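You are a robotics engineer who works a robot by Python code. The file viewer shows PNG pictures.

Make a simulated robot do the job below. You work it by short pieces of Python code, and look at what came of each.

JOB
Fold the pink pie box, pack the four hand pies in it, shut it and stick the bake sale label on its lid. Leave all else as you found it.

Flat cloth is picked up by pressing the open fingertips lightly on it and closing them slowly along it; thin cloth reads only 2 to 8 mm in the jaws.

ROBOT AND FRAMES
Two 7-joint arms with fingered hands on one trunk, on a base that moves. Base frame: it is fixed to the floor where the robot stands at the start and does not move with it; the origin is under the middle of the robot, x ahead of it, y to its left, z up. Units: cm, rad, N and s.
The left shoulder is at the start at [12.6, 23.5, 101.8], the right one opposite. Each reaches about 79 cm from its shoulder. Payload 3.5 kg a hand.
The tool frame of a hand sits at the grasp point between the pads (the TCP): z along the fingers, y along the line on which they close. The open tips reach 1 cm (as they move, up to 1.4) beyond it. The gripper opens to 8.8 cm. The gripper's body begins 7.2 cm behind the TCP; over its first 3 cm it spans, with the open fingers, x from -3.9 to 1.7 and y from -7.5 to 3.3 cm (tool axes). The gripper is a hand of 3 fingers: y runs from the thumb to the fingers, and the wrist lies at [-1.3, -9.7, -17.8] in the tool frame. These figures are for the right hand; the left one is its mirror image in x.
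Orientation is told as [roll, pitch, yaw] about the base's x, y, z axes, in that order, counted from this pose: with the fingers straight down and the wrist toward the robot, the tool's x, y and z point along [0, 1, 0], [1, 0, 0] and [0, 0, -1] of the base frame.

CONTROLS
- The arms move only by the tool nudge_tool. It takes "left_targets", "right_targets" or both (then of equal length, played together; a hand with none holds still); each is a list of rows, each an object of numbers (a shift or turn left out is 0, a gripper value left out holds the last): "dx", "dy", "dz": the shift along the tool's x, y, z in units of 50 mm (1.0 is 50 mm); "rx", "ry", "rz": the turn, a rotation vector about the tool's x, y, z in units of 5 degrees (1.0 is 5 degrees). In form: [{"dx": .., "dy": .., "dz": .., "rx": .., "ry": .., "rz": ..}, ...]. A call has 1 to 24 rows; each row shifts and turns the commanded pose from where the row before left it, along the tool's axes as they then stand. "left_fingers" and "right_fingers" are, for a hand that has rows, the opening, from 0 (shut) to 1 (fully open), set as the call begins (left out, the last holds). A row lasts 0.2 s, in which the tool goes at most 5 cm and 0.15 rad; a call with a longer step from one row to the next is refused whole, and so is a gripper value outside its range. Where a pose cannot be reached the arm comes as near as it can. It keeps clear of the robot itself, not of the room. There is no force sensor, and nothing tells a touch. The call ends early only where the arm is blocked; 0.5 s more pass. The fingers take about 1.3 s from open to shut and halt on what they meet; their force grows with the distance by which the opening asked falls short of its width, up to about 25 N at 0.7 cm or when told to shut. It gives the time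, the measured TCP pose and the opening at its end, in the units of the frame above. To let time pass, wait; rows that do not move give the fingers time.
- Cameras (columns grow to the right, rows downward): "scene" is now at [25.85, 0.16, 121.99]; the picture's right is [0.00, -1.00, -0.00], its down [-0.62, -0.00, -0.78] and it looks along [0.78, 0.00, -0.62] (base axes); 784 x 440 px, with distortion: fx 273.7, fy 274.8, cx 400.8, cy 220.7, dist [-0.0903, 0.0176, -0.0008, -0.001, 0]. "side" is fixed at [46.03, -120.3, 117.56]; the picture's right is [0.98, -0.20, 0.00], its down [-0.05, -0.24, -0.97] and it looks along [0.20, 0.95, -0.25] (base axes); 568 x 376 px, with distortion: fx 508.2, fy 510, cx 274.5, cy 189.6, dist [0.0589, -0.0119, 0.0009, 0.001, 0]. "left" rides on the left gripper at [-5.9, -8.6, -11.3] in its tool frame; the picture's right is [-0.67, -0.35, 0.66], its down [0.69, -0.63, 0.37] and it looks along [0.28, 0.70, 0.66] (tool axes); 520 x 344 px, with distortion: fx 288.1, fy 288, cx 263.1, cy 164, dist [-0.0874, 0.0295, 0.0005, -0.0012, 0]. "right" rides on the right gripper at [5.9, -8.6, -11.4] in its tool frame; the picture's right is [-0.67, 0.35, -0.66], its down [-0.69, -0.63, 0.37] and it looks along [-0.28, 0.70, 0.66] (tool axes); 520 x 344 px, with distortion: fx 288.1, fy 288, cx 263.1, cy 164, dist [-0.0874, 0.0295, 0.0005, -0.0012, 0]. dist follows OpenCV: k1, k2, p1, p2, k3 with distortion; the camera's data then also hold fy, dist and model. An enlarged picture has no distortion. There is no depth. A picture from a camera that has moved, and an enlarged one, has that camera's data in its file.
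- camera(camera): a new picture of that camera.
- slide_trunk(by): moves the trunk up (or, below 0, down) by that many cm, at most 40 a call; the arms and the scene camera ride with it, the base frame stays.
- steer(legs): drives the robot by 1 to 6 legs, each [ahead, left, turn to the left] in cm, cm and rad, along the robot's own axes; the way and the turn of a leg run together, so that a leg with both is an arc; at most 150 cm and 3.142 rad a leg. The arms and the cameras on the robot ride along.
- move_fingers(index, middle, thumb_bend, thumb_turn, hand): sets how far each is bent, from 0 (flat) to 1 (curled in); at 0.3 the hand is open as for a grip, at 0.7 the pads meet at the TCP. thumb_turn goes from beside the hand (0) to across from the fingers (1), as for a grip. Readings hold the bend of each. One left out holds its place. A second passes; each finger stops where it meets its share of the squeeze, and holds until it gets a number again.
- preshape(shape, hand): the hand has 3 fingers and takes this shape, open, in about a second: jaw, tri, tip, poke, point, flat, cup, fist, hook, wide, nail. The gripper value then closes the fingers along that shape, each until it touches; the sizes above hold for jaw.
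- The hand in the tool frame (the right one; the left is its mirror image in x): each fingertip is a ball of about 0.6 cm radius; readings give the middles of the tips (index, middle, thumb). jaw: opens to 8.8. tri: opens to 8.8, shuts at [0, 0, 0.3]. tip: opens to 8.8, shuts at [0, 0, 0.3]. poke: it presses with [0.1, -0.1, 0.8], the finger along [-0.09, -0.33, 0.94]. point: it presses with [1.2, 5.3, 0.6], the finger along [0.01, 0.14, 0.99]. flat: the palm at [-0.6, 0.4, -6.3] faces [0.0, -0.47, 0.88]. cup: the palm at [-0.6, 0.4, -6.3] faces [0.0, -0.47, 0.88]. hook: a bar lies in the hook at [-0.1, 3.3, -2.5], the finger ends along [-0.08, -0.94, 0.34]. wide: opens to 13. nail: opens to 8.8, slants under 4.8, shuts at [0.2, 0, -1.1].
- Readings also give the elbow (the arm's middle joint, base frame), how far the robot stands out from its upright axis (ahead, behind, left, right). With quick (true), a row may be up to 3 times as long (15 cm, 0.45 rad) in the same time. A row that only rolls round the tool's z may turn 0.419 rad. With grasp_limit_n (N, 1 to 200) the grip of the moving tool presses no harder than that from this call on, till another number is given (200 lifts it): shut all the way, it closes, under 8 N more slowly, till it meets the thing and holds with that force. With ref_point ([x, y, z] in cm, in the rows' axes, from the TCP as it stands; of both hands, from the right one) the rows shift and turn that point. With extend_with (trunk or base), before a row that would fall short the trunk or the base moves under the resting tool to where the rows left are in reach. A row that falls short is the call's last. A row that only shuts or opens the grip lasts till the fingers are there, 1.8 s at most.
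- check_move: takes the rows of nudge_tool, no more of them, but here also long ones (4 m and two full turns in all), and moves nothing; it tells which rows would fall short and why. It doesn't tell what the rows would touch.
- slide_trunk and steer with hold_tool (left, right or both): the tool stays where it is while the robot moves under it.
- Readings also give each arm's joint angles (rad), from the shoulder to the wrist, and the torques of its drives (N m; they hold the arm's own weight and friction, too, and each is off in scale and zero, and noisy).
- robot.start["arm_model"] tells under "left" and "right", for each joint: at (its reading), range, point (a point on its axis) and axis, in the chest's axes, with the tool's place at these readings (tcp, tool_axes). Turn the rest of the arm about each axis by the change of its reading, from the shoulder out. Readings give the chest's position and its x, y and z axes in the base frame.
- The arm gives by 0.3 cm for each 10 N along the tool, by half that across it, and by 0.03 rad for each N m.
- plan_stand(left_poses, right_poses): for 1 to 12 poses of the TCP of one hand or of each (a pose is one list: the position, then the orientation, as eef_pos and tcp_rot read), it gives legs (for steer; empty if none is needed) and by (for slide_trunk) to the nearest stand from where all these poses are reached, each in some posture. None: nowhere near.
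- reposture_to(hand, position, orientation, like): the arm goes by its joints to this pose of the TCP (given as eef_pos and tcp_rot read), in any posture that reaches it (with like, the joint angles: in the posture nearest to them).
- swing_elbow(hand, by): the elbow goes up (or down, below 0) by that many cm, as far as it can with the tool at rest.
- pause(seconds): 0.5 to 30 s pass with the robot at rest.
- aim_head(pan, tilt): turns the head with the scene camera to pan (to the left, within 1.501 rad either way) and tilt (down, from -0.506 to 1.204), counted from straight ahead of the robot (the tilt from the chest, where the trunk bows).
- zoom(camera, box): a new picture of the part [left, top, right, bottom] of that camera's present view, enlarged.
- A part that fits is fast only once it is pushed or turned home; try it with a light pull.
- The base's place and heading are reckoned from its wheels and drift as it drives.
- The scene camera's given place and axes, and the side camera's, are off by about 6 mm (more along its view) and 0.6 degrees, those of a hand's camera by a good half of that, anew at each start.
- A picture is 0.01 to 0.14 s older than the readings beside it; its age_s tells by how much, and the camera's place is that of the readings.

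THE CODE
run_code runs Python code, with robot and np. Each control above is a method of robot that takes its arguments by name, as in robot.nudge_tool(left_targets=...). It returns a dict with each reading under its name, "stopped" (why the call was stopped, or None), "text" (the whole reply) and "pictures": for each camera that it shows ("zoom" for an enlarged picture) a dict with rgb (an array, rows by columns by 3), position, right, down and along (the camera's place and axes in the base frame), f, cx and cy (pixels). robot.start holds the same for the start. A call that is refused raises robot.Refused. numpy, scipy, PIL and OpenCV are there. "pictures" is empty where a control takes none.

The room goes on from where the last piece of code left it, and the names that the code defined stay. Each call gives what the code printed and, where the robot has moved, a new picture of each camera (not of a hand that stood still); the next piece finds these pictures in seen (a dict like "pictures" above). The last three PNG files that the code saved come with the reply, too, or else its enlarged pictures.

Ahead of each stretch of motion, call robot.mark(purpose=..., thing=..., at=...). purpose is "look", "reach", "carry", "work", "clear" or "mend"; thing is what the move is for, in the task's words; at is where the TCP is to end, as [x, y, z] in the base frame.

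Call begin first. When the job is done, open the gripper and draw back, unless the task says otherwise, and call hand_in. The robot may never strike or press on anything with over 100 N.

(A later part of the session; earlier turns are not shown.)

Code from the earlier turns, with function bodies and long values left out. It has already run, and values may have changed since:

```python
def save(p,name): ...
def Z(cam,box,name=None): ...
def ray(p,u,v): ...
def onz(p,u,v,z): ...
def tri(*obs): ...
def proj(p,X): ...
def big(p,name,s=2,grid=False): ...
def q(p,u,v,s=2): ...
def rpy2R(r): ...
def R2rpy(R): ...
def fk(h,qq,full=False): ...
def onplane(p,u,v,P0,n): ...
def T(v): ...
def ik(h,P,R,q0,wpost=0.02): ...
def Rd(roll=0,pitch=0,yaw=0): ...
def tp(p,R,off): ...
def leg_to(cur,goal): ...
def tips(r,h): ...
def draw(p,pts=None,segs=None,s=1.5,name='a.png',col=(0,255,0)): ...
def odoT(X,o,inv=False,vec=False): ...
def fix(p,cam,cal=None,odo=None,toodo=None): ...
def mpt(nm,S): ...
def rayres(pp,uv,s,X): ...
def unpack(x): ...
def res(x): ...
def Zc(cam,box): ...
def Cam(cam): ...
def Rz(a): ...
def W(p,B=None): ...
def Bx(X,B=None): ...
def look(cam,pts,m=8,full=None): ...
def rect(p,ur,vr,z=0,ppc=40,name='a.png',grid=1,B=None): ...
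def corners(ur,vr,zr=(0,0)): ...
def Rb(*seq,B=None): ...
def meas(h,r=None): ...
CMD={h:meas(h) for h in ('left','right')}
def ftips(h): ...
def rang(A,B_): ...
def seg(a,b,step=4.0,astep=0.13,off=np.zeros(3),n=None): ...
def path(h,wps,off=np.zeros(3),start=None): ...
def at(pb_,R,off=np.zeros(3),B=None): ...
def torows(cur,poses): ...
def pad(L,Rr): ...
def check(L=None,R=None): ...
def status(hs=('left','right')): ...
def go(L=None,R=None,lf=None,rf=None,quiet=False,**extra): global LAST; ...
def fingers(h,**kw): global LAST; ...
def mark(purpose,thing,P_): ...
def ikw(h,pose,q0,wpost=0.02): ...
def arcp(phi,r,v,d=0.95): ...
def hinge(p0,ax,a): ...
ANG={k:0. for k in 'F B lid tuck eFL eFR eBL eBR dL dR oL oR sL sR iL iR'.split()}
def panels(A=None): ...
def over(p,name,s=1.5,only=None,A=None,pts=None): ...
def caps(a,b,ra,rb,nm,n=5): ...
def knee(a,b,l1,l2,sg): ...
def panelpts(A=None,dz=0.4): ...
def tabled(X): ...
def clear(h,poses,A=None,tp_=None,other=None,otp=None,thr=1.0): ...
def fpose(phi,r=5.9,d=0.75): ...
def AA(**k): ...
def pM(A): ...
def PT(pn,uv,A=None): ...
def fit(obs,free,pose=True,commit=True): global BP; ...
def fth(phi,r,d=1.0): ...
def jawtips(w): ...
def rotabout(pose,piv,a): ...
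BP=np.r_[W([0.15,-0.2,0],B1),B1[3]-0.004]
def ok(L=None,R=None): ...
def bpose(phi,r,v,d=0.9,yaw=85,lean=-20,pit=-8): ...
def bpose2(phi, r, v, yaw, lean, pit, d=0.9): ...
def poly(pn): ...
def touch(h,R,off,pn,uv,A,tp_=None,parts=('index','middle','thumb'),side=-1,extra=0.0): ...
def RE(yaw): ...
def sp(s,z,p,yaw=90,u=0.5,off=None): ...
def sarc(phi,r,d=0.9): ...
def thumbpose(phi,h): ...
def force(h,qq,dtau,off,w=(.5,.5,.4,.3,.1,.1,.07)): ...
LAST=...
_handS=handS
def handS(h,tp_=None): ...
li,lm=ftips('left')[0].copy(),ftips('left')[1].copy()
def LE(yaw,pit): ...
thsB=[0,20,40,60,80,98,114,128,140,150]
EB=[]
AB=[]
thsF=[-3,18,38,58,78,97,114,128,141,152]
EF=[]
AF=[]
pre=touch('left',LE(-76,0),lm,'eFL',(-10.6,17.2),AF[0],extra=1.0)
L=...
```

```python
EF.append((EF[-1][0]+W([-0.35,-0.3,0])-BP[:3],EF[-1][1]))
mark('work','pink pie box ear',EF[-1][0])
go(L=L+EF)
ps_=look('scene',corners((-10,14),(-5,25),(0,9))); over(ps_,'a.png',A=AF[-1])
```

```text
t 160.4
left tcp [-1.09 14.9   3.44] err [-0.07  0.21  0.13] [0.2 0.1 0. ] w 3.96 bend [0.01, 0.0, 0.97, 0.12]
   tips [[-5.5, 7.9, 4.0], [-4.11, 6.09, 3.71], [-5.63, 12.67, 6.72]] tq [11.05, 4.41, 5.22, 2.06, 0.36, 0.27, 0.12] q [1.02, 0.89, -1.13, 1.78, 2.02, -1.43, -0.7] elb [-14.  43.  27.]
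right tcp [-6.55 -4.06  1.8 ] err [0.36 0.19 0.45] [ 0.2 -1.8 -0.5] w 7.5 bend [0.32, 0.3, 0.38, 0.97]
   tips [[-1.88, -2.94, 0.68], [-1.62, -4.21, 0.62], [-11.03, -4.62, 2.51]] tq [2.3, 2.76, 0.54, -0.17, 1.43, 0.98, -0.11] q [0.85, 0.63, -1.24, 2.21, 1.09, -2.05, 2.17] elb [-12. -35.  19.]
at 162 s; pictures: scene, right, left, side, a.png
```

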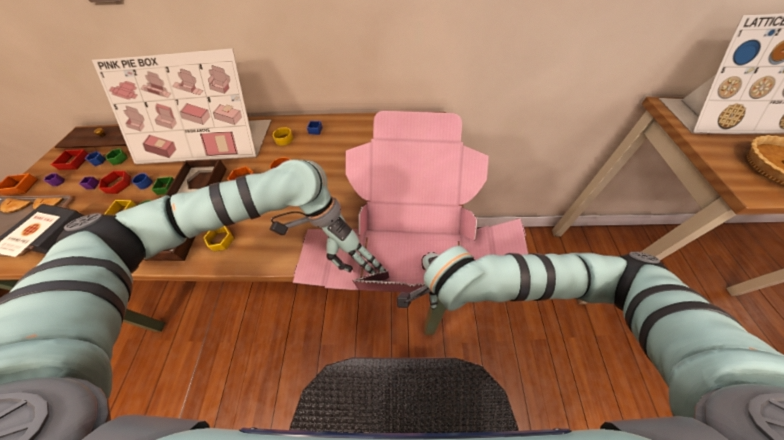

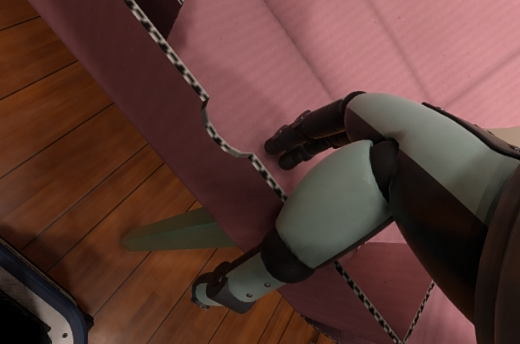

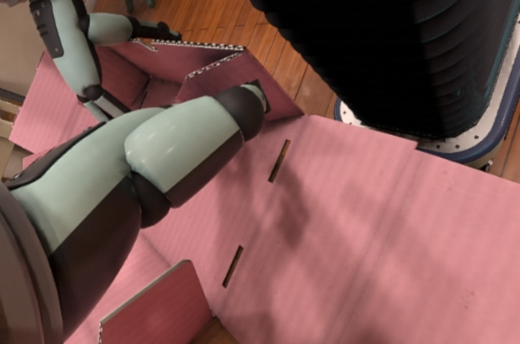

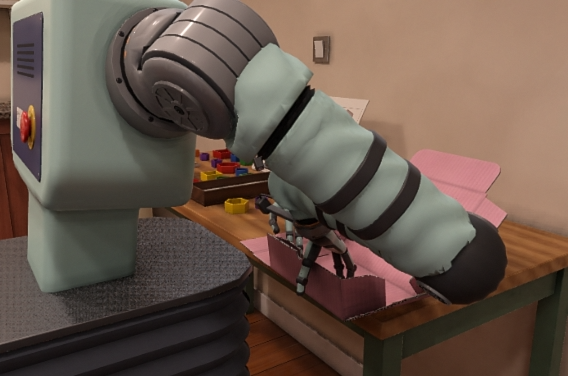

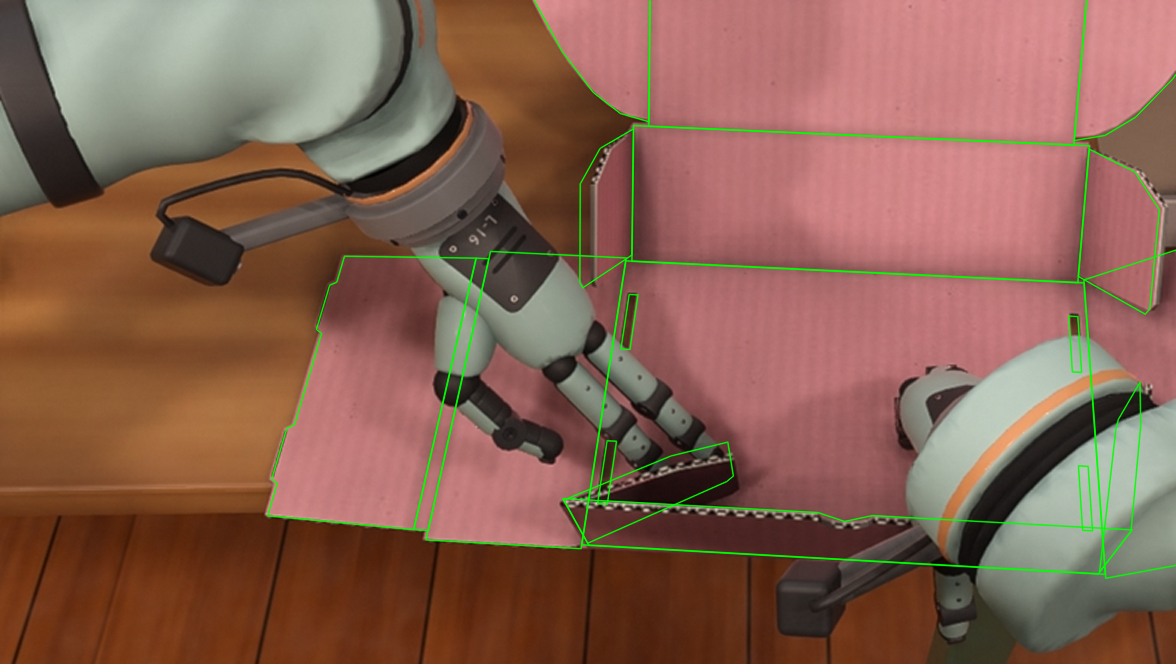

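```python
ANG.update(eBL=85,eFL=86,B=46)
def RC(delta,tilt=80,yaw=0): return Rb('x',-tilt,'y',delta,'z',yaw)
print(Rz(-BP[3])@RC(20))
L=path('left',[(at([-1.5,13,4.2],LE(-102,8),lm),2.5),(at([1,19,6],LE(-92,0),lm),3.5)],off=lm)
L+=path('left',[(at([5.5,21,7.5],RC(20)),4.0)],start=L[-1])
clear('left',L,thr=0.6); print(len(L))
qq=LAST['left_joint angles']
for P_ in L[::3]+[L[-1],at([3,10.5,6.5],RC(6))]:
    qq,e1,e2=ikw('left',P_,qq); print(qq.round(2),round(e1,2))
ok(L=L+[at([6,10.5,5.5],RC(20)),at([3,10.5,6.5],RC(6))])
```

```text
[[-0.337  0.94  -0.059]
 [ 0.174 -0.    -0.985]
 [-0.925 -0.342 -0.163]]
  left 0 {'index/eFL': -0.09}
  left 1 {'middle/eFL': -0.46, 'index/eFL': -0.22}
  left 2 {'middle/eFL': 0.3}
23
[ 0.98  0.95 -1.1   1.78  2.03 -1.39 -0.72] 0.0
[ 0.79  1.13 -0.91  1.75  2.14 -1.32 -0.82] 0.0
[ 0.74  1.15 -0.85  1.59  2.37 -1.31 -0.8 ] 0.0
[ 0.73  1.1  -0.84  1.47  2.54 -1.3  -0.62] 0.0
[ 0.7   1.08 -0.85  1.41  2.67 -1.22 -0.45] 0.0
[ 0.65  1.08 -0.85  1.41  2.76 -1.08 -0.28] 0.0
[ 0.6   1.09 -0.86  1.48  2.83 -0.87 -0.13] 0.0
[ 0.53  1.11 -0.86  1.59  2.83 -0.6   0.05] 0.0
[ 0.52  1.11 -0.87  1.63  2.83 -0.5   0.11] 0.0
[ 0.4   0.86 -0.82  1.77  2.59 -0.21 -0.18] 0.0
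check n=25: every row is in reach
at 164 s; pictures: scene, side
```

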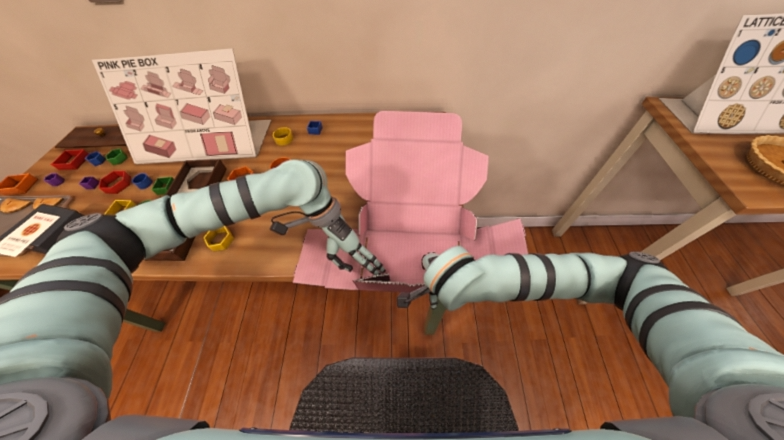

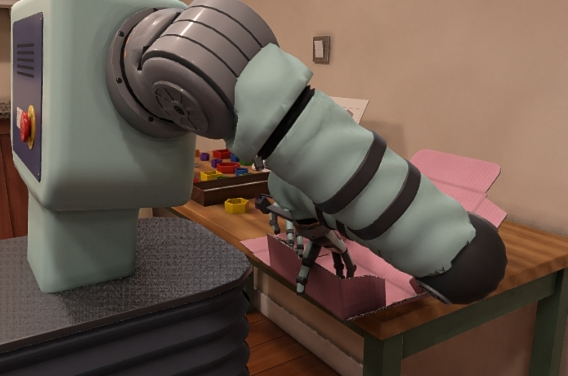

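```python
import inspect
print(ANG)
print(BP)
print(len(L))
print(status())
```

```text
{'F': 85, 'B': 46, 'lid': np.float64(1.881124552832111), 'tuck': 0.0, 'eFL': 86, 'eFR': np.float64(80.61185456971975), 'eBL': 85, 'eBR': np.float64(72.88830537711947), 'dL': np.float64(-3.2282133279290006), 'dR': np.float64(4.8650431567053), 'oL': 0.0, 'oR': np.float64(39.08384954748745), 'sL': 0.0, 'sR': 0.0, 'iL': 0.0, 'iR': np.float64(1.118086880028025)}
[ 74.517 -40.472  78.19    0.307]
23
left tcp [-1.09 14.9   3.44] err [-0.07  0.21  0.13] [0.2 0.1 0. ] w 3.96 bend [0.01, 0.0, 0.97, 0.12]
   tips [[-5.5, 7.9, 4.0], [-4.11, 6.09, 3.71], [-5.63, 12.67, 6.72]] tq [11.05, 4.41, 5.22, 2.06, 0.36, 0.27, 0.12] q [1.02, 0.89, -1.13, 1.78, 2.02, -1.43, -0.7] elb [-14.  43.  27.]
right tcp [-6.55 -4.06  1.8 ] err [0.36 0.19 0.45] [ 0.2 -1.8 -0.5] w 7.5 bend [0.32, 0.3, 0.38, 0.97]
   tips [[-1.88, -2.94, 0.68], [-1.62, -4.21, 0.62], [-11.03, -4.62, 2.51]] tq [2.3, 2.76, 0.54, -0.17, 1.43, 0.98, -0.11] q [0.85, 0.63, -1.24, 2.21, 1.09, -2.05, 2.17] elb [-12. -35.  19.]
None
at 164 s; pictures: none, as the robot has not moved
```

```python
ps=Cam('scene'); pl=Cam('left'); pr=Cam('right')
over(ps,'a_scene.png',1.8,A=AA(eFL=157))
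over(pl,'a_left.png',2,A=AA(eFL=157))
over(pr,'a_right.png',2,A=AA(eFL=157))
```

```text
at 167 s; pictures: a_scene.png, a_left.png, a_right.png
```

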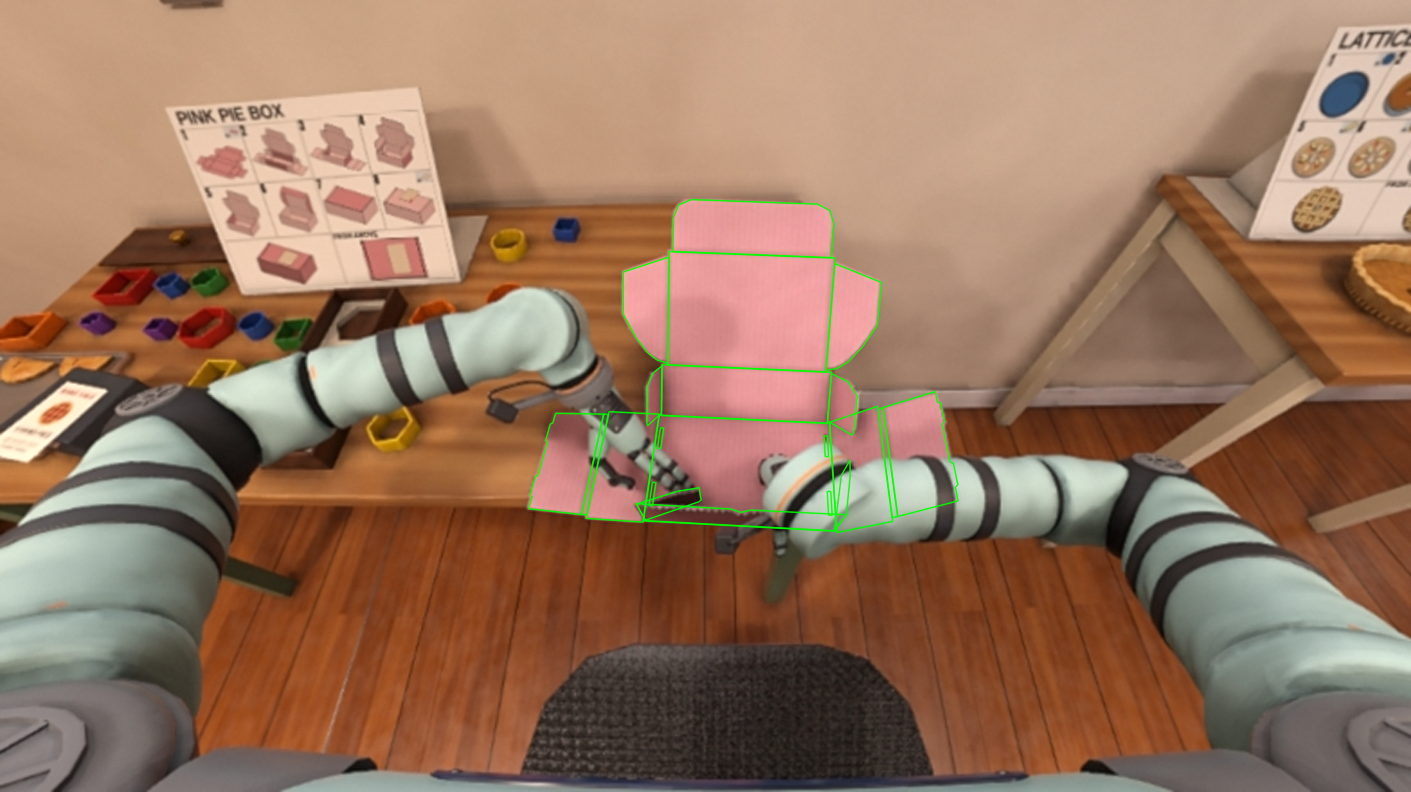

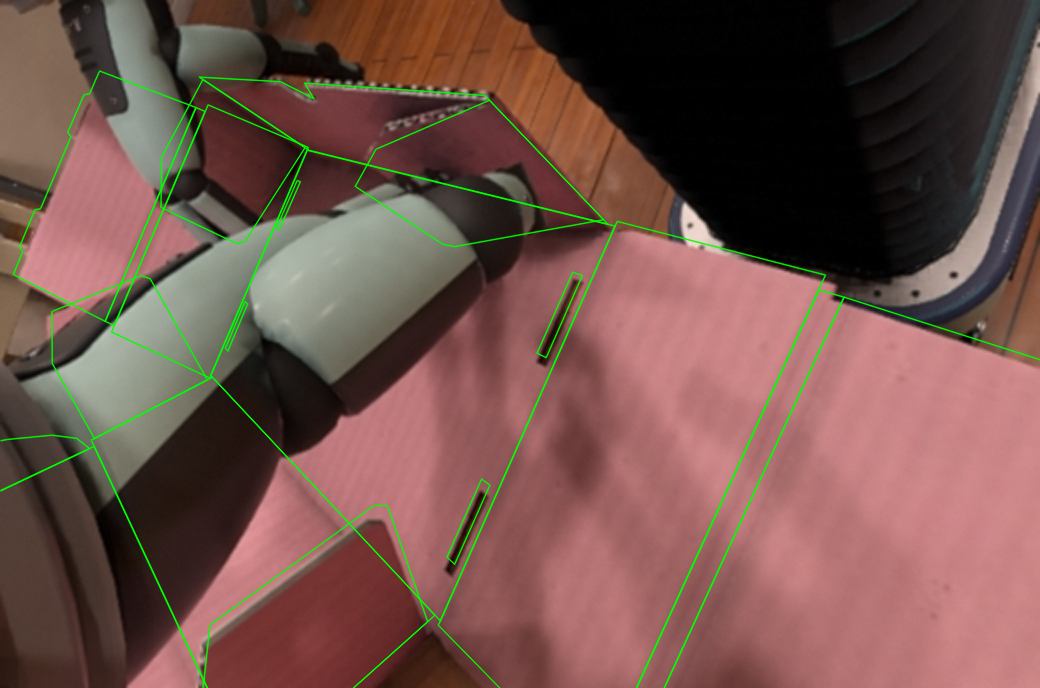

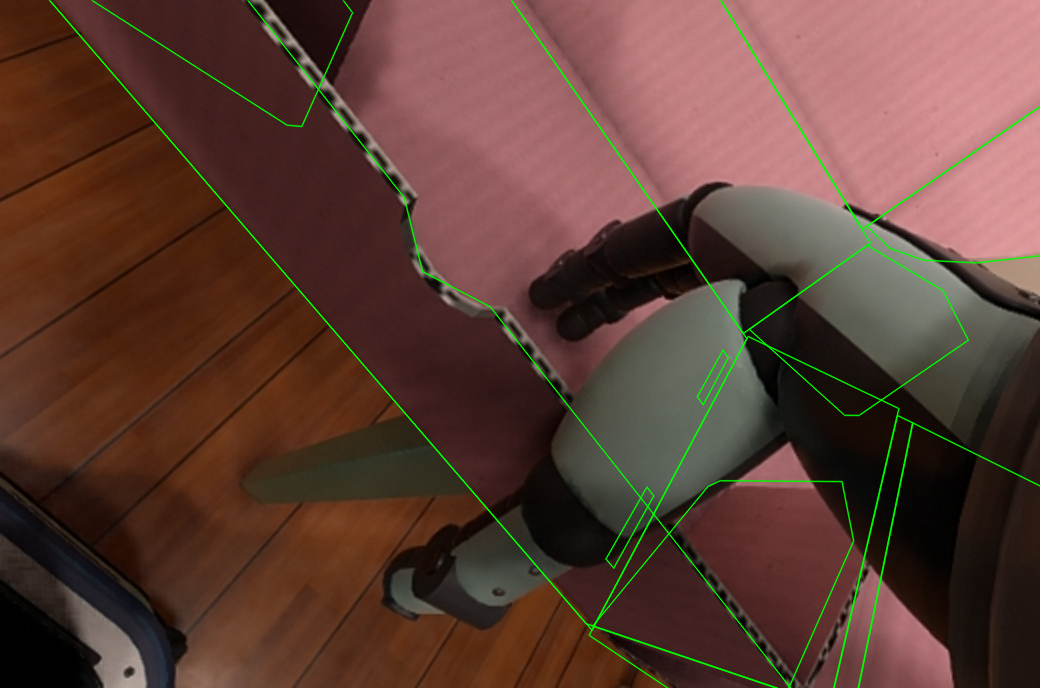

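```python
for i,(P_,R) in enumerate(L):
    print(i,Bx(P_).round(1),'z',(Rz(-BP[3])@R[:,2]).round(2),'y',(Rz(-BP[3])@R[:,1]).round(2))
clear('left',L,A=AA(eFL=100))
ok(L,None)
qq=np.array(LAST['left_joint angles'])
for p_ in L[::2]:
    r=ikw('left',p_,qq); 
    print(r if not isinstance(r,tuple) else [np.round(x,2) for x in r])
    qq=r[0] if isinstance(r,tuple) else r
print([ (j['range']) for j in robot.start['arm_model']['left']['joints']] if 'joints' in robot.start['arm_model']['left'] else robot.start['arm_model']['left'])
```

```text
0 [-0.8 17.2  3.5] z [ 0.06  0.15 -0.99] y [-0.36 -0.92 -0.16]
1 [-0.7 19.7  3.7] z [ 0.04  0.14 -0.99] y [-0.28 -0.95 -0.15]
2 [-0.5 22.1  3.9] z [ 0.03  0.14 -0.99] y [-0.21 -0.97 -0.14]
3 [-0.1 25.1  4.1] z [ 0.01  0.07 -1.  ] y [-0.12 -0.99 -0.07]
4 [ 0.4 28.   4.4] z [ 0.  0. -1.] y [-0.03 -1.   -0.  ]
5 [ 0.7 27.6  4.6] z [-0.07 -0.05 -1.  ] y [ 0.05 -1.    0.05]
6 [ 1.  27.2  4.8] z [-0.14 -0.11 -0.98] y [ 0.14 -0.99  0.09]
7 [ 1.2 26.8  4.9] z [-0.2  -0.17 -0.96] y [ 0.23 -0.97  0.12]
8 [ 1.5 26.4  5.1] z [-0.26 -0.23 -0.94] y [ 0.32 -0.94  0.14]
9 [ 1.8 26.   5.3] z [-0.3 -0.3 -0.9] y [ 0.41 -0.9   0.16]
10 [ 2.1 25.7  5.4] z [-0.34 -0.37 -0.86] y [ 0.5  -0.85  0.16]
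11 [ 2.4 25.3  5.6] z [-0.37 -0.44 -0.82] y [ 0.58 -0.8   0.16]
12 [ 2.7 24.9  5.8] z [-0.39 -0.51 -0.77] y [ 0.66 -0.73  0.15]
13 [ 2.9 24.5  6. ] z [-0.4  -0.58 -0.71] y [ 0.73 -0.67  0.13]
14 [ 3.2 24.1  6.1] z [-0.4  -0.65 -0.65] y [ 0.8  -0.6   0.11]
15 [ 3.5 23.7  6.3] z [-0.39 -0.71 -0.59] y [ 0.85 -0.52  0.07]
16 [ 3.8 23.3  6.5] z [-0.37 -0.77 -0.53] y [ 0.89 -0.45  0.03]
17 [ 4.1 22.9  6.6] z [-0.34 -0.82 -0.46] y [ 0.93 -0.37 -0.02]
18 [ 4.4 22.6  6.8] z [-0.3  -0.87 -0.4 ] y [ 0.95 -0.29 -0.08]
19 [ 4.6 22.2  7. ] z [-0.25 -0.91 -0.33] y [ 0.97 -0.21 -0.14]
20 [ 4.9 21.8  7.2] z [-0.19 -0.94 -0.27] y [ 0.97 -0.14 -0.2 ]
21 [ 5.2 21.4  7.3] z [-0.13 -0.97 -0.22] y [ 0.96 -0.07 -0.27]
22 [ 5.5 21.   7.5] z [-0.06 -0.98 -0.16] y [ 0.94  0.   -0.34]
  left 0 {'index/eFL': -0.5, 'middle/eFL': -0.1}
  left 1 {'middle/eFL': -0.34, 'index/eFL': 0.72}
check n=23: every row is in reach
[array([ 0.98,  0.95, -1.1 ,  1.78,  2.03, -1.39, -0.72]), np.float64(0.0), np.float64(0.0)]
[array([ 0.91,  1.08, -1.04,  1.79,  2.06, -1.32, -0.74]), np.float64(0.0), np.float64(0.0)]
[array([ 0.76,  1.2 , -0.9 ,  1.69,  2.26, -1.26, -0.93]), np.float64(0.0), np.float64(0.0)]
[array([ 0.76,  1.16, -0.88,  1.59,  2.39, -1.29, -0.81]), np.float64(0.0), np.float64(0.0)]
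[array([ 0.76,  1.13, -0.89,  1.51,  2.51, -1.28, -0.7 ]), np.float64(0.0), np.float64(0.0)]
[array([ 0.74,  1.11, -0.88,  1.44,  2.61, -1.26, -0.59]), np.float64(0.0), np.float64(0.0)]
[array([ 0.72,  1.09, -0.89,  1.41,  2.69, -1.2 , -0.47]), np.float64(0.0), np.float64(0.0)]
[array([ 0.69,  1.09, -0.89,  1.4 ,  2.76, -1.12, -0.36]), np.float64(0.0), np.float64(0.0)]
[array([ 0.65,  1.09, -0.89,  1.43,  2.82, -1.  , -0.26]), np.float64(0.0), np.float64(0.0)]
[array([ 0.6 ,  1.09, -0.87,  1.48,  2.83, -0.86, -0.13]), np.float64(0.0), np.float64(0.0)]
[array([ 0.55,  1.1 , -0.85,  1.55,  2.83, -0.7 , -0.01]), np.float64(0.0), np.float64(0.0)]
[array([ 0.52,  1.11, -0.87,  1.63,  2.83, -0.5 ,  0.11]), np.float64(0.0), np.float64(0.0)]
{'at': [1.45875, 1.72857, -0.42062, 2.12895, 2.25985, -1.9354, 1.50238], 'range': [[-1.15192, 2.96706], [-0.40143, 2.56563], [-2.56563, 2.56563], [0.03491, 2.51327], [-2.86234, 2.86234], [-2.86234, 2.86234], [-3.00197, 3.00197]], 'point': [[3.58, 17.2, 0.05], [5.55, 23.42, 1.75], [6.81, 32.0, 4.27], [11.19, 51.13, 12.48], [15.51, 45.97, 19.32], [22.33, 31.07, 29.77], [26.86, 31.07, 26.64]], 'axis': [[0.0014, -0.9551, -0.2964], [0.1083, -0.2945, 0.9495], [-0.1394, -0.9502, -0.2788], [0.8543, 0.0269, -0.519], [-0.3508, 0.7667, -0.5377], [-0.9022, -0.06, -0.4272], [-0.8232, -0.001, 0.5677]], 'slides': [False, False, False, False, False, False, False], 'tcp': [37.14, 29.82, 15.95], 'tool_axes': [[-0.0011, 1.0, 0.0002], [0.9488, 0.001, 0.3158], [0.3158, 0.0005, -0.9488]]}
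at 169 s; pictures: scene, side
```

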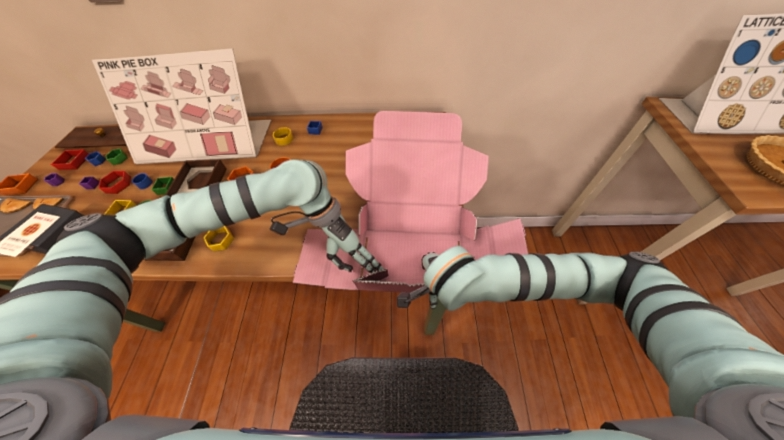

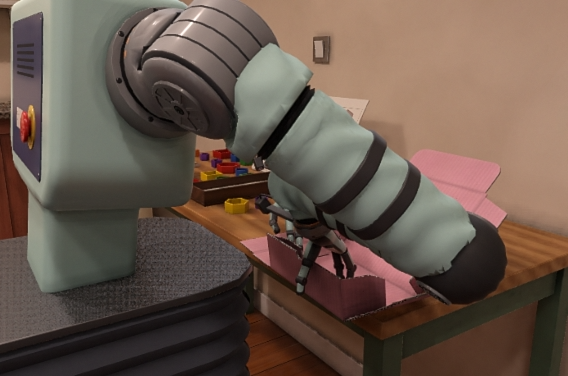

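```python
mark('reach','pink pie box: back wall and front-left ear',L[-1][0])
go(L=L)
LAST=robot.preshape(shape='wide',hand='left')
status()
print(LAST['left_fingertips'],LAST['left_width'])
ps=Cam('scene'); pl=Cam('left')
over(ps,'a_scene.png',1.8)
over(pl,'a_left.png',2)
```

```text
t 176.2
left tcp [ 5.78 21.34  7.51] err [0.28 0.34 0.01] [ 0.2 -0.1  0.1] w 4.0 bend [0.0, 0.0, 0.97, 0.08]
   tips [[13.88, 23.22, 6.03], [14.03, 23.17, 3.91], [10.32, 24.61, 10.0]] tq [7.59, 8.46, 5.21, 2.47, 0.29, 0.05, -0.02] q [0.36, 1.0, -0.58, 1.64, 2.43, -0.63, 0.46] elb [-29.  48.  21.]
right tcp [-6.56 -4.05  1.84] err [0.35 0.21 0.49] [ 0.2 -1.8 -0.5] w 7.6 bend [0.32, 0.3, 0.38, 0.97]
   tips [[-1.9, -2.93, 0.72], [-1.64, -4.19, 0.66], [-11.01, -4.49, 2.45]] tq [2.1, 2.65, 0.14, -0.21, 1.52, 0.99, -0.04] q [0.85, 0.63, -1.24, 2.21, 1.09, -2.05, 2.17] elb [-12. -35.  20.]
left tcp [ 5.78 21.34  7.51] err [0.28 0.34 0.01] [ 0.2 -0.2  0.1] w 10.85 bend [0.13, 0.14, 0.0, 0.82]
   tips [[12.69, 22.53, 5.83], [12.35, 22.64, 4.37], [-0.13, 21.95, 10.3]] tq [7.47, 8.64, 5.32, 2.42, 0.23, 0.05, 0.04] q [0.36, 1.0, -0.58, 1.64, 2.43, -0.63, 0.46] elb [-29.  48.  21.]
right tcp [-6.56 -4.05  1.83] err [0.35 0.21 0.48] [ 0.3 -1.8 -0.4] w 7.88 bend [0.32, 0.3, 0.38, 0.97]
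   tips [[-1.9, -2.92, 0.71], [-1.64, -4.18, 0.64], [-11.34, -4.72, 2.57]] tq [1.6, 2.78, 0.07, 0.3, 1.35, 0.96, -0.08] q [0.85, 0.63, -1.24, 2.21, 1.09, -2.05, 2.17] elb [-12. -35.  20.]
[[-0.55, 7.07, -1.28], [0.94, 7.25, -1.13], [-0.5, -6.51, -0.73]] 10.85
at 179 s; pictures: scene, right, left, side, a_scene.png, a_left.png
```

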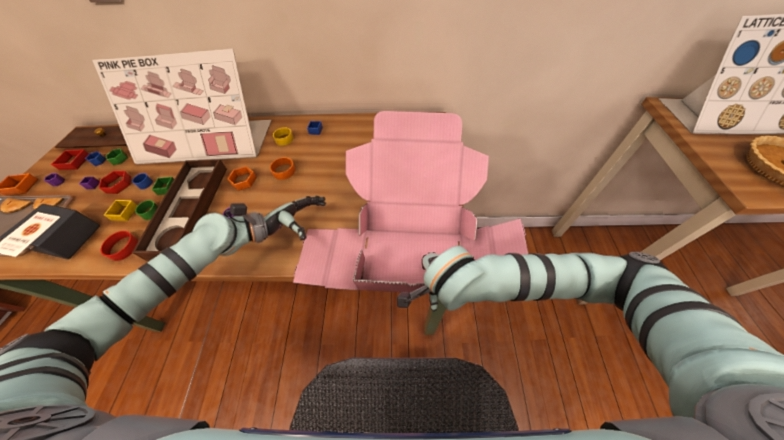

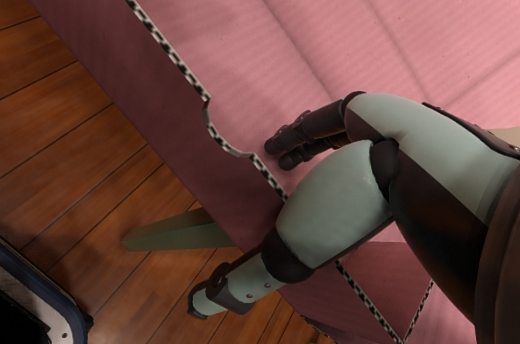

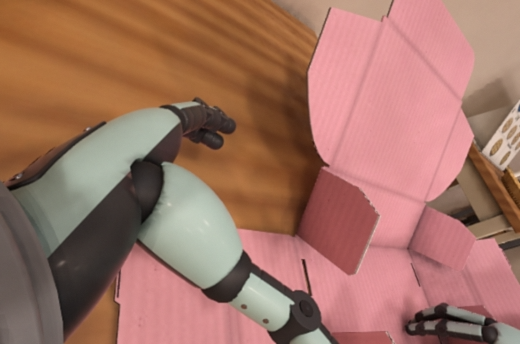

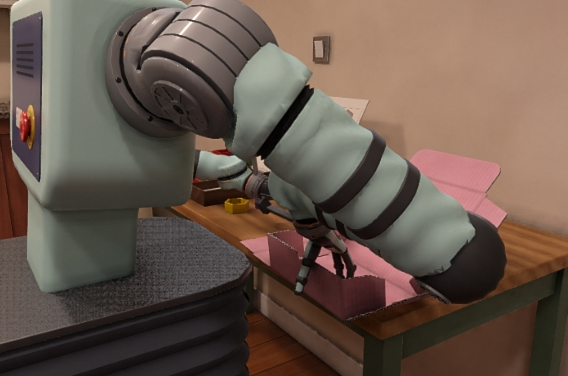

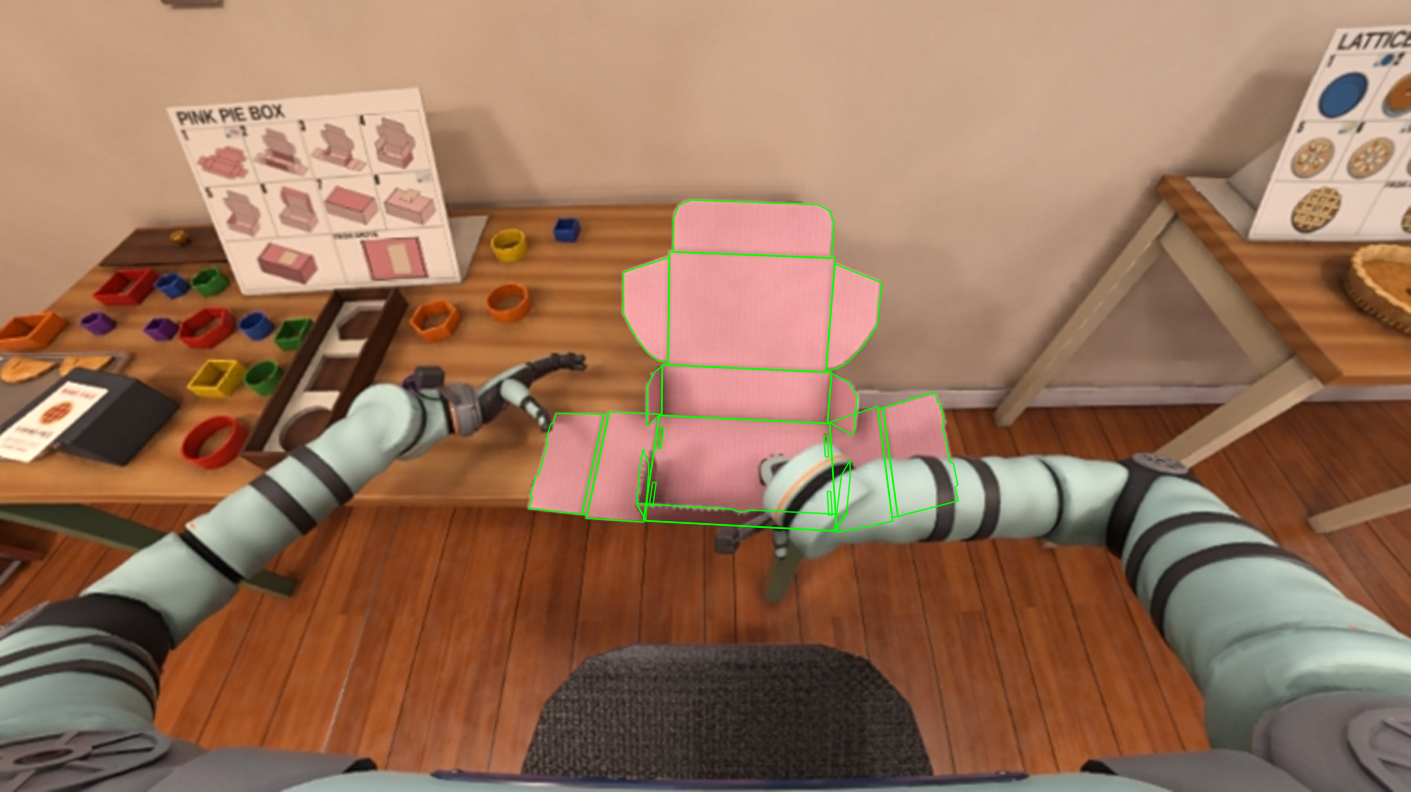

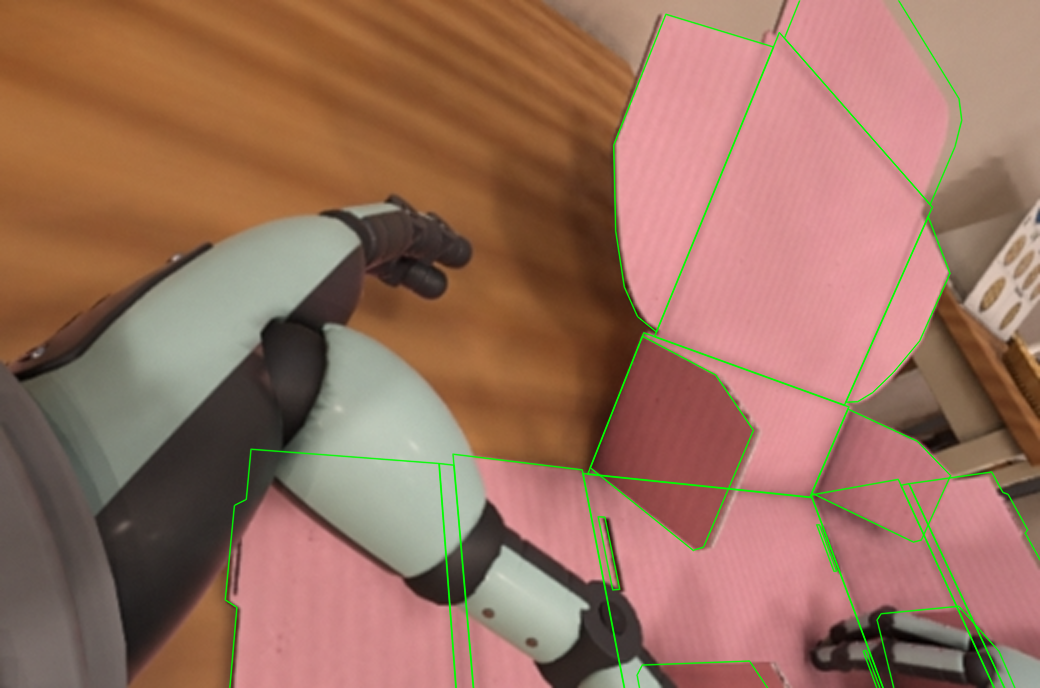

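```python
r=robot.camera(camera='left'); print([k for k in r.keys()]); 
print(r.get('left_fingertips'),r.get('left_width'))
print(poly('eFL'),poly('eBL'),poly('oR'),poly('iR'),poly('F'))
z1=look('scene',W(corners((-9,15),(5,16),(0,8))))
over(z1,'a1.png',1.3)
z2=look('scene',W(corners((-9,15),(-24,-5),(0,8))))
over(z2,'a2.png',1.3)
z3=look('side',W(corners((-9,15),(-20,14),(0,8))))
over(z3,'a3.png',1.6)
```

```text
['stopped', 'text', 'taken', 'pictures']
None None
[[ -7.95  11.5 ]
 [ -7.95  18.35]
 [ -8.3   18.7 ]
 [-12.97  18.7 ]
 [-14.25  16.2 ]
 [-14.55  11.5 ]
 [ -7.95  11.5 ]] [[ 7.95 11.5 ]
 [ 7.95 18.35]
 [ 8.3  18.7 ]
 [12.97 18.7 ]
 [14.25 16.2 ]
 [14.55 11.5 ]
 [ 7.95 11.5 ]] [[ -7.8  -11.82]
 [ -7.8  -18.95]
 [  7.8  -18.95]
 [  7.8  -11.82]
 [ -7.8  -11.82]] [[ -7.35 -19.62]
 [ -7.08 -26.5 ]
 [ -5.5  -26.5 ]
 [ -5.3  -26.82]
 [ -2.7  -26.82]
 [ -2.5  -26.5 ]
 [  2.5  -26.5 ]
 [  2.7  -26.82]
 [  5.3  -26.82]
 [  5.5  -26.5 ]
 [  7.08 -26.5 ]
 [  7.35 -19.62]
 [ -7.35 -19.62]] [[ -7.62 -11.5 ]
 [-14.75 -11.5 ]
 [-14.75  -1.1 ]
 [-13.7    0.  ]
 [-14.75   1.1 ]
 [-14.75  11.5 ]
 [ -7.62  11.5 ]
 [ -7.62 -11.5 ]]
Traceback (most recent call last):
  File "code80", line 4, in <module>
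    z1=look('scene',W(corners((-9,15),(5,16),(0,8))))
  File "code16", line 18, in look
    return Zc(cam,b)
  File "code16", line 3, in Zc
    p=fix(Z(cam,[float(b) for b in box]),cam); p['cam']=cam; return p
          ~^^^^^^^^^^^^^^^^^^^^^^^^^^^^^
  File "code2", line 3, in Z
    r=robot.zoom(camera=cam,box=box); p=r['pictures']['zoom']
Refused: -426.9165635502115 is not a number from 0 to 440
at 181 s; pictures: none, as the robot has not moved
```

```python
z1=look('scene',corners((-9,15),(5,16),(0,8)))
over(z1,'a1.png',1.3)
z2=look('scene',corners((-9,15),(-24,-5),(0,8)))
over(z2,'a2.png',1.3)
z3=look('side',corners((-9,15),(-20,14),(0,8)))
over(z3,'a3.png',1.6)
```

```text
at 187 s; pictures: a1.png, a2.png, a3.png
```

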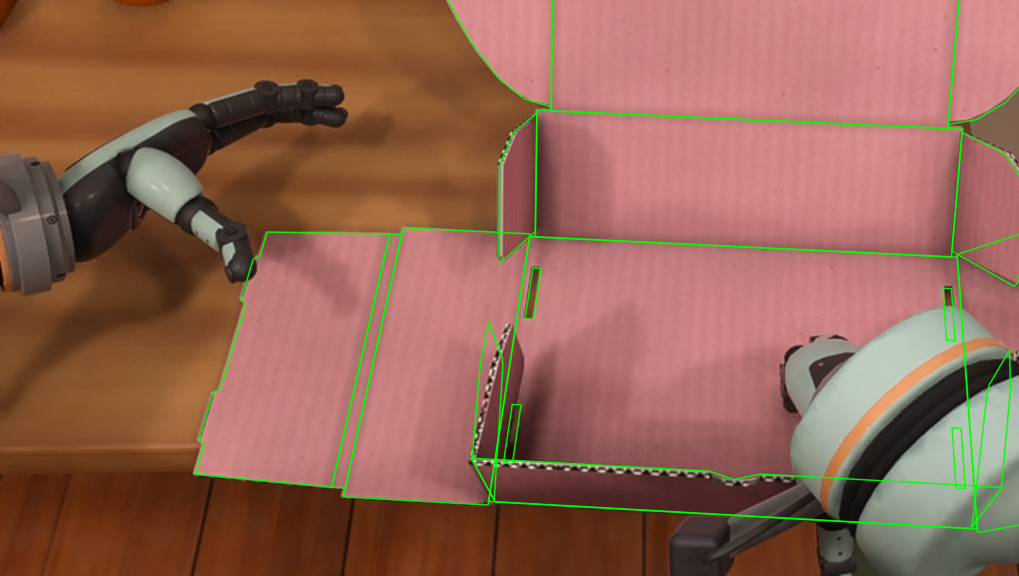

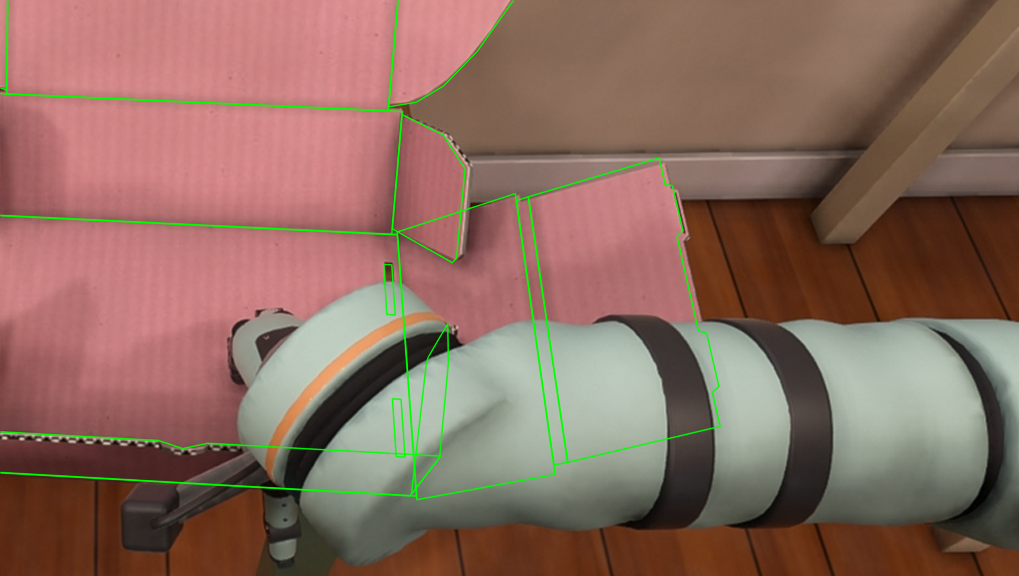

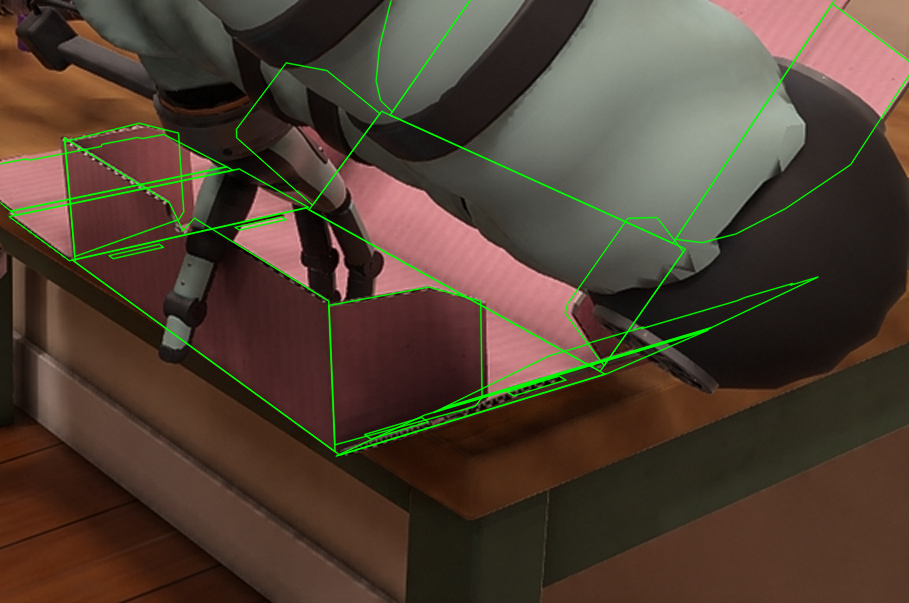

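```python
ANG['eFL']=92; ANG['oR']=37.5
CMD['left']=meas('left')
tw=np.array([[-0.55,6.4,-0.9],[0.94,6.55,-0.8],[-0.5,-5.6,-0.5]])
fm=tw[:2].mean(0)
P1=at([12.3,14.8,3.3],RC(22),fm)
L=path('left',[(P1,3.0)])
clear('left',L,tp_=tw,thr=1.5)
print(Bx(P1[0]+tw@P1[1].T).round(2))
if ok(L):
    mark('reach','pink pie box: back wall and front-left ear',P1[0])
    go(L=L+[P1]*2,lf=0.82)
    print(LAST['left_fingertips'])
    pl=Cam('left'); over(pl,'a_left.png',2)
```

```text
[[12.51 14.72  4.02]
 [12.09 14.88  2.58]
 [ 1.34 14.33  8.4 ]]
check n=3: every row is in reach
t 190.7
left tcp [ 6.12 13.87  5.96] err [-0.19 -0.06  0.19] [-0.1  0.1 -0.1] w 10.61 bend [0.3, 0.27, 0.05, 1.0]
   tips [[11.1, 13.74, 4.52], [10.88, 14.05, 3.16], [1.24, 14.04, 7.95]] tq [8.63, 7.31, 4.97, 2.73, 0.19, 0.07, 0.03] q [0.49, 0.92, -0.79, 1.67, 2.21, -0.42, 0.6] elb [-25.  46.  20.]
right tcp [-6.58 -4.05  1.81] err [0.33 0.2  0.46] [ 0.1 -1.8 -0.3] w 7.85 bend [0.32, 0.3, 0.36, 0.97]
   tips [[-1.91, -2.92, 0.68], [-1.65, -4.19, 0.62], [-11.5, -4.77, 2.58]] tq [2.22, 2.72, 0.32, -0.03, 1.37, 0.83, -0.11] q [0.85, 0.63, -1.24, 2.21, 1.09, -2.05, 2.17] elb [-12. -35.  20.]
[[-0.55, 5.15, 0.02], [0.83, 5.46, -0.06], [0.02, -5.28, -0.15]]
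at 191 s; pictures: scene, left, side, a_left.png
```

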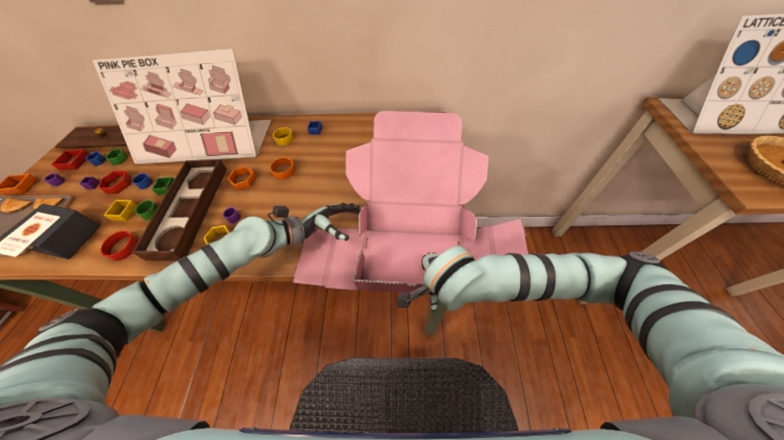

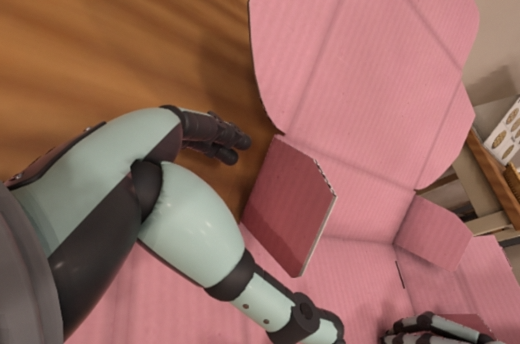

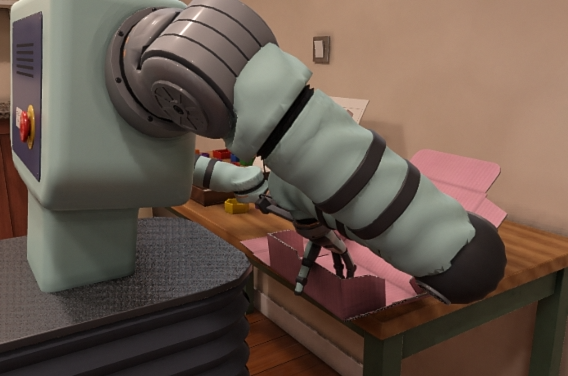

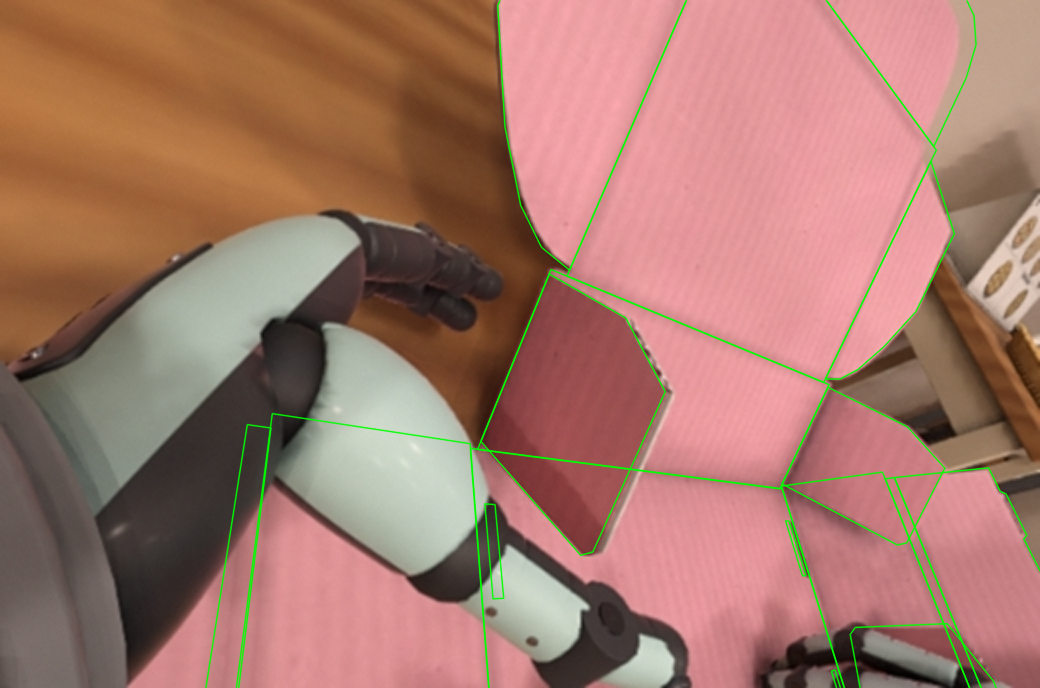

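```python
tw=np.array([[-0.55,6.0,-0.4],[0.9,6.2,-0.4],[0,-5.9,-0.4]]); fm=tw[:2].mean(0)
P1=at([12.5,13.2,3.1],RC(25),fm)
L=path('left',[(P1,3.0)])
clear('left',L,tp_=tw,thr=1.2)
print(Bx(P1[0]+tw@P1[1].T).round(2))
mark('reach','pink pie box: back wall and front-left ear',P1[0])
go(L=L+[P1]*4,lf=0.92)
print(LAST['left_fingertips'])
```

```text
[[12.71 13.07  3.79]
 [12.29 13.33  2.41]
 [ 1.7  13.17  8.33]]
t 193.4
left tcp [ 6.75 12.58  5.96] err [-0.27 -0.19  0.19] [0.  0.1 0.1] w 11.87 bend [0.18, 0.19, 0.0, 1.0]
   tips [[12.94, 13.31, 3.86], [12.29, 13.39, 2.57], [0.84, 13.32, 8.9]] tq [9.21, 7.2, 5.28, 2.6, 0.11, 0.14, 0.04] q [0.58, 0.93, -0.9, 1.66, 2.21, -0.37, 0.68] elb [-24.  46.  21.]
right tcp [-6.56 -4.06  1.83] err [0.35 0.19 0.48] [ 0.3 -1.8 -0.3] w 7.86 bend [0.32, 0.3, 0.36, 0.97]
   tips [[-1.89, -2.92, 0.71], [-1.63, -4.19, 0.64], [-11.48, -4.77, 2.59]] tq [2.04, 2.76, 0.48, 0.31, 1.5, 0.8, -0.08] q [0.85, 0.63, -1.24, 2.21, 1.09, -2.05, 2.17] elb [-12. -35.  20.]
[[-0.59, 6.5, -0.83], [0.84, 6.46, -0.66], [-0.03, -6.59, -0.77]]
at 194 s; pictures: scene, left, side
```

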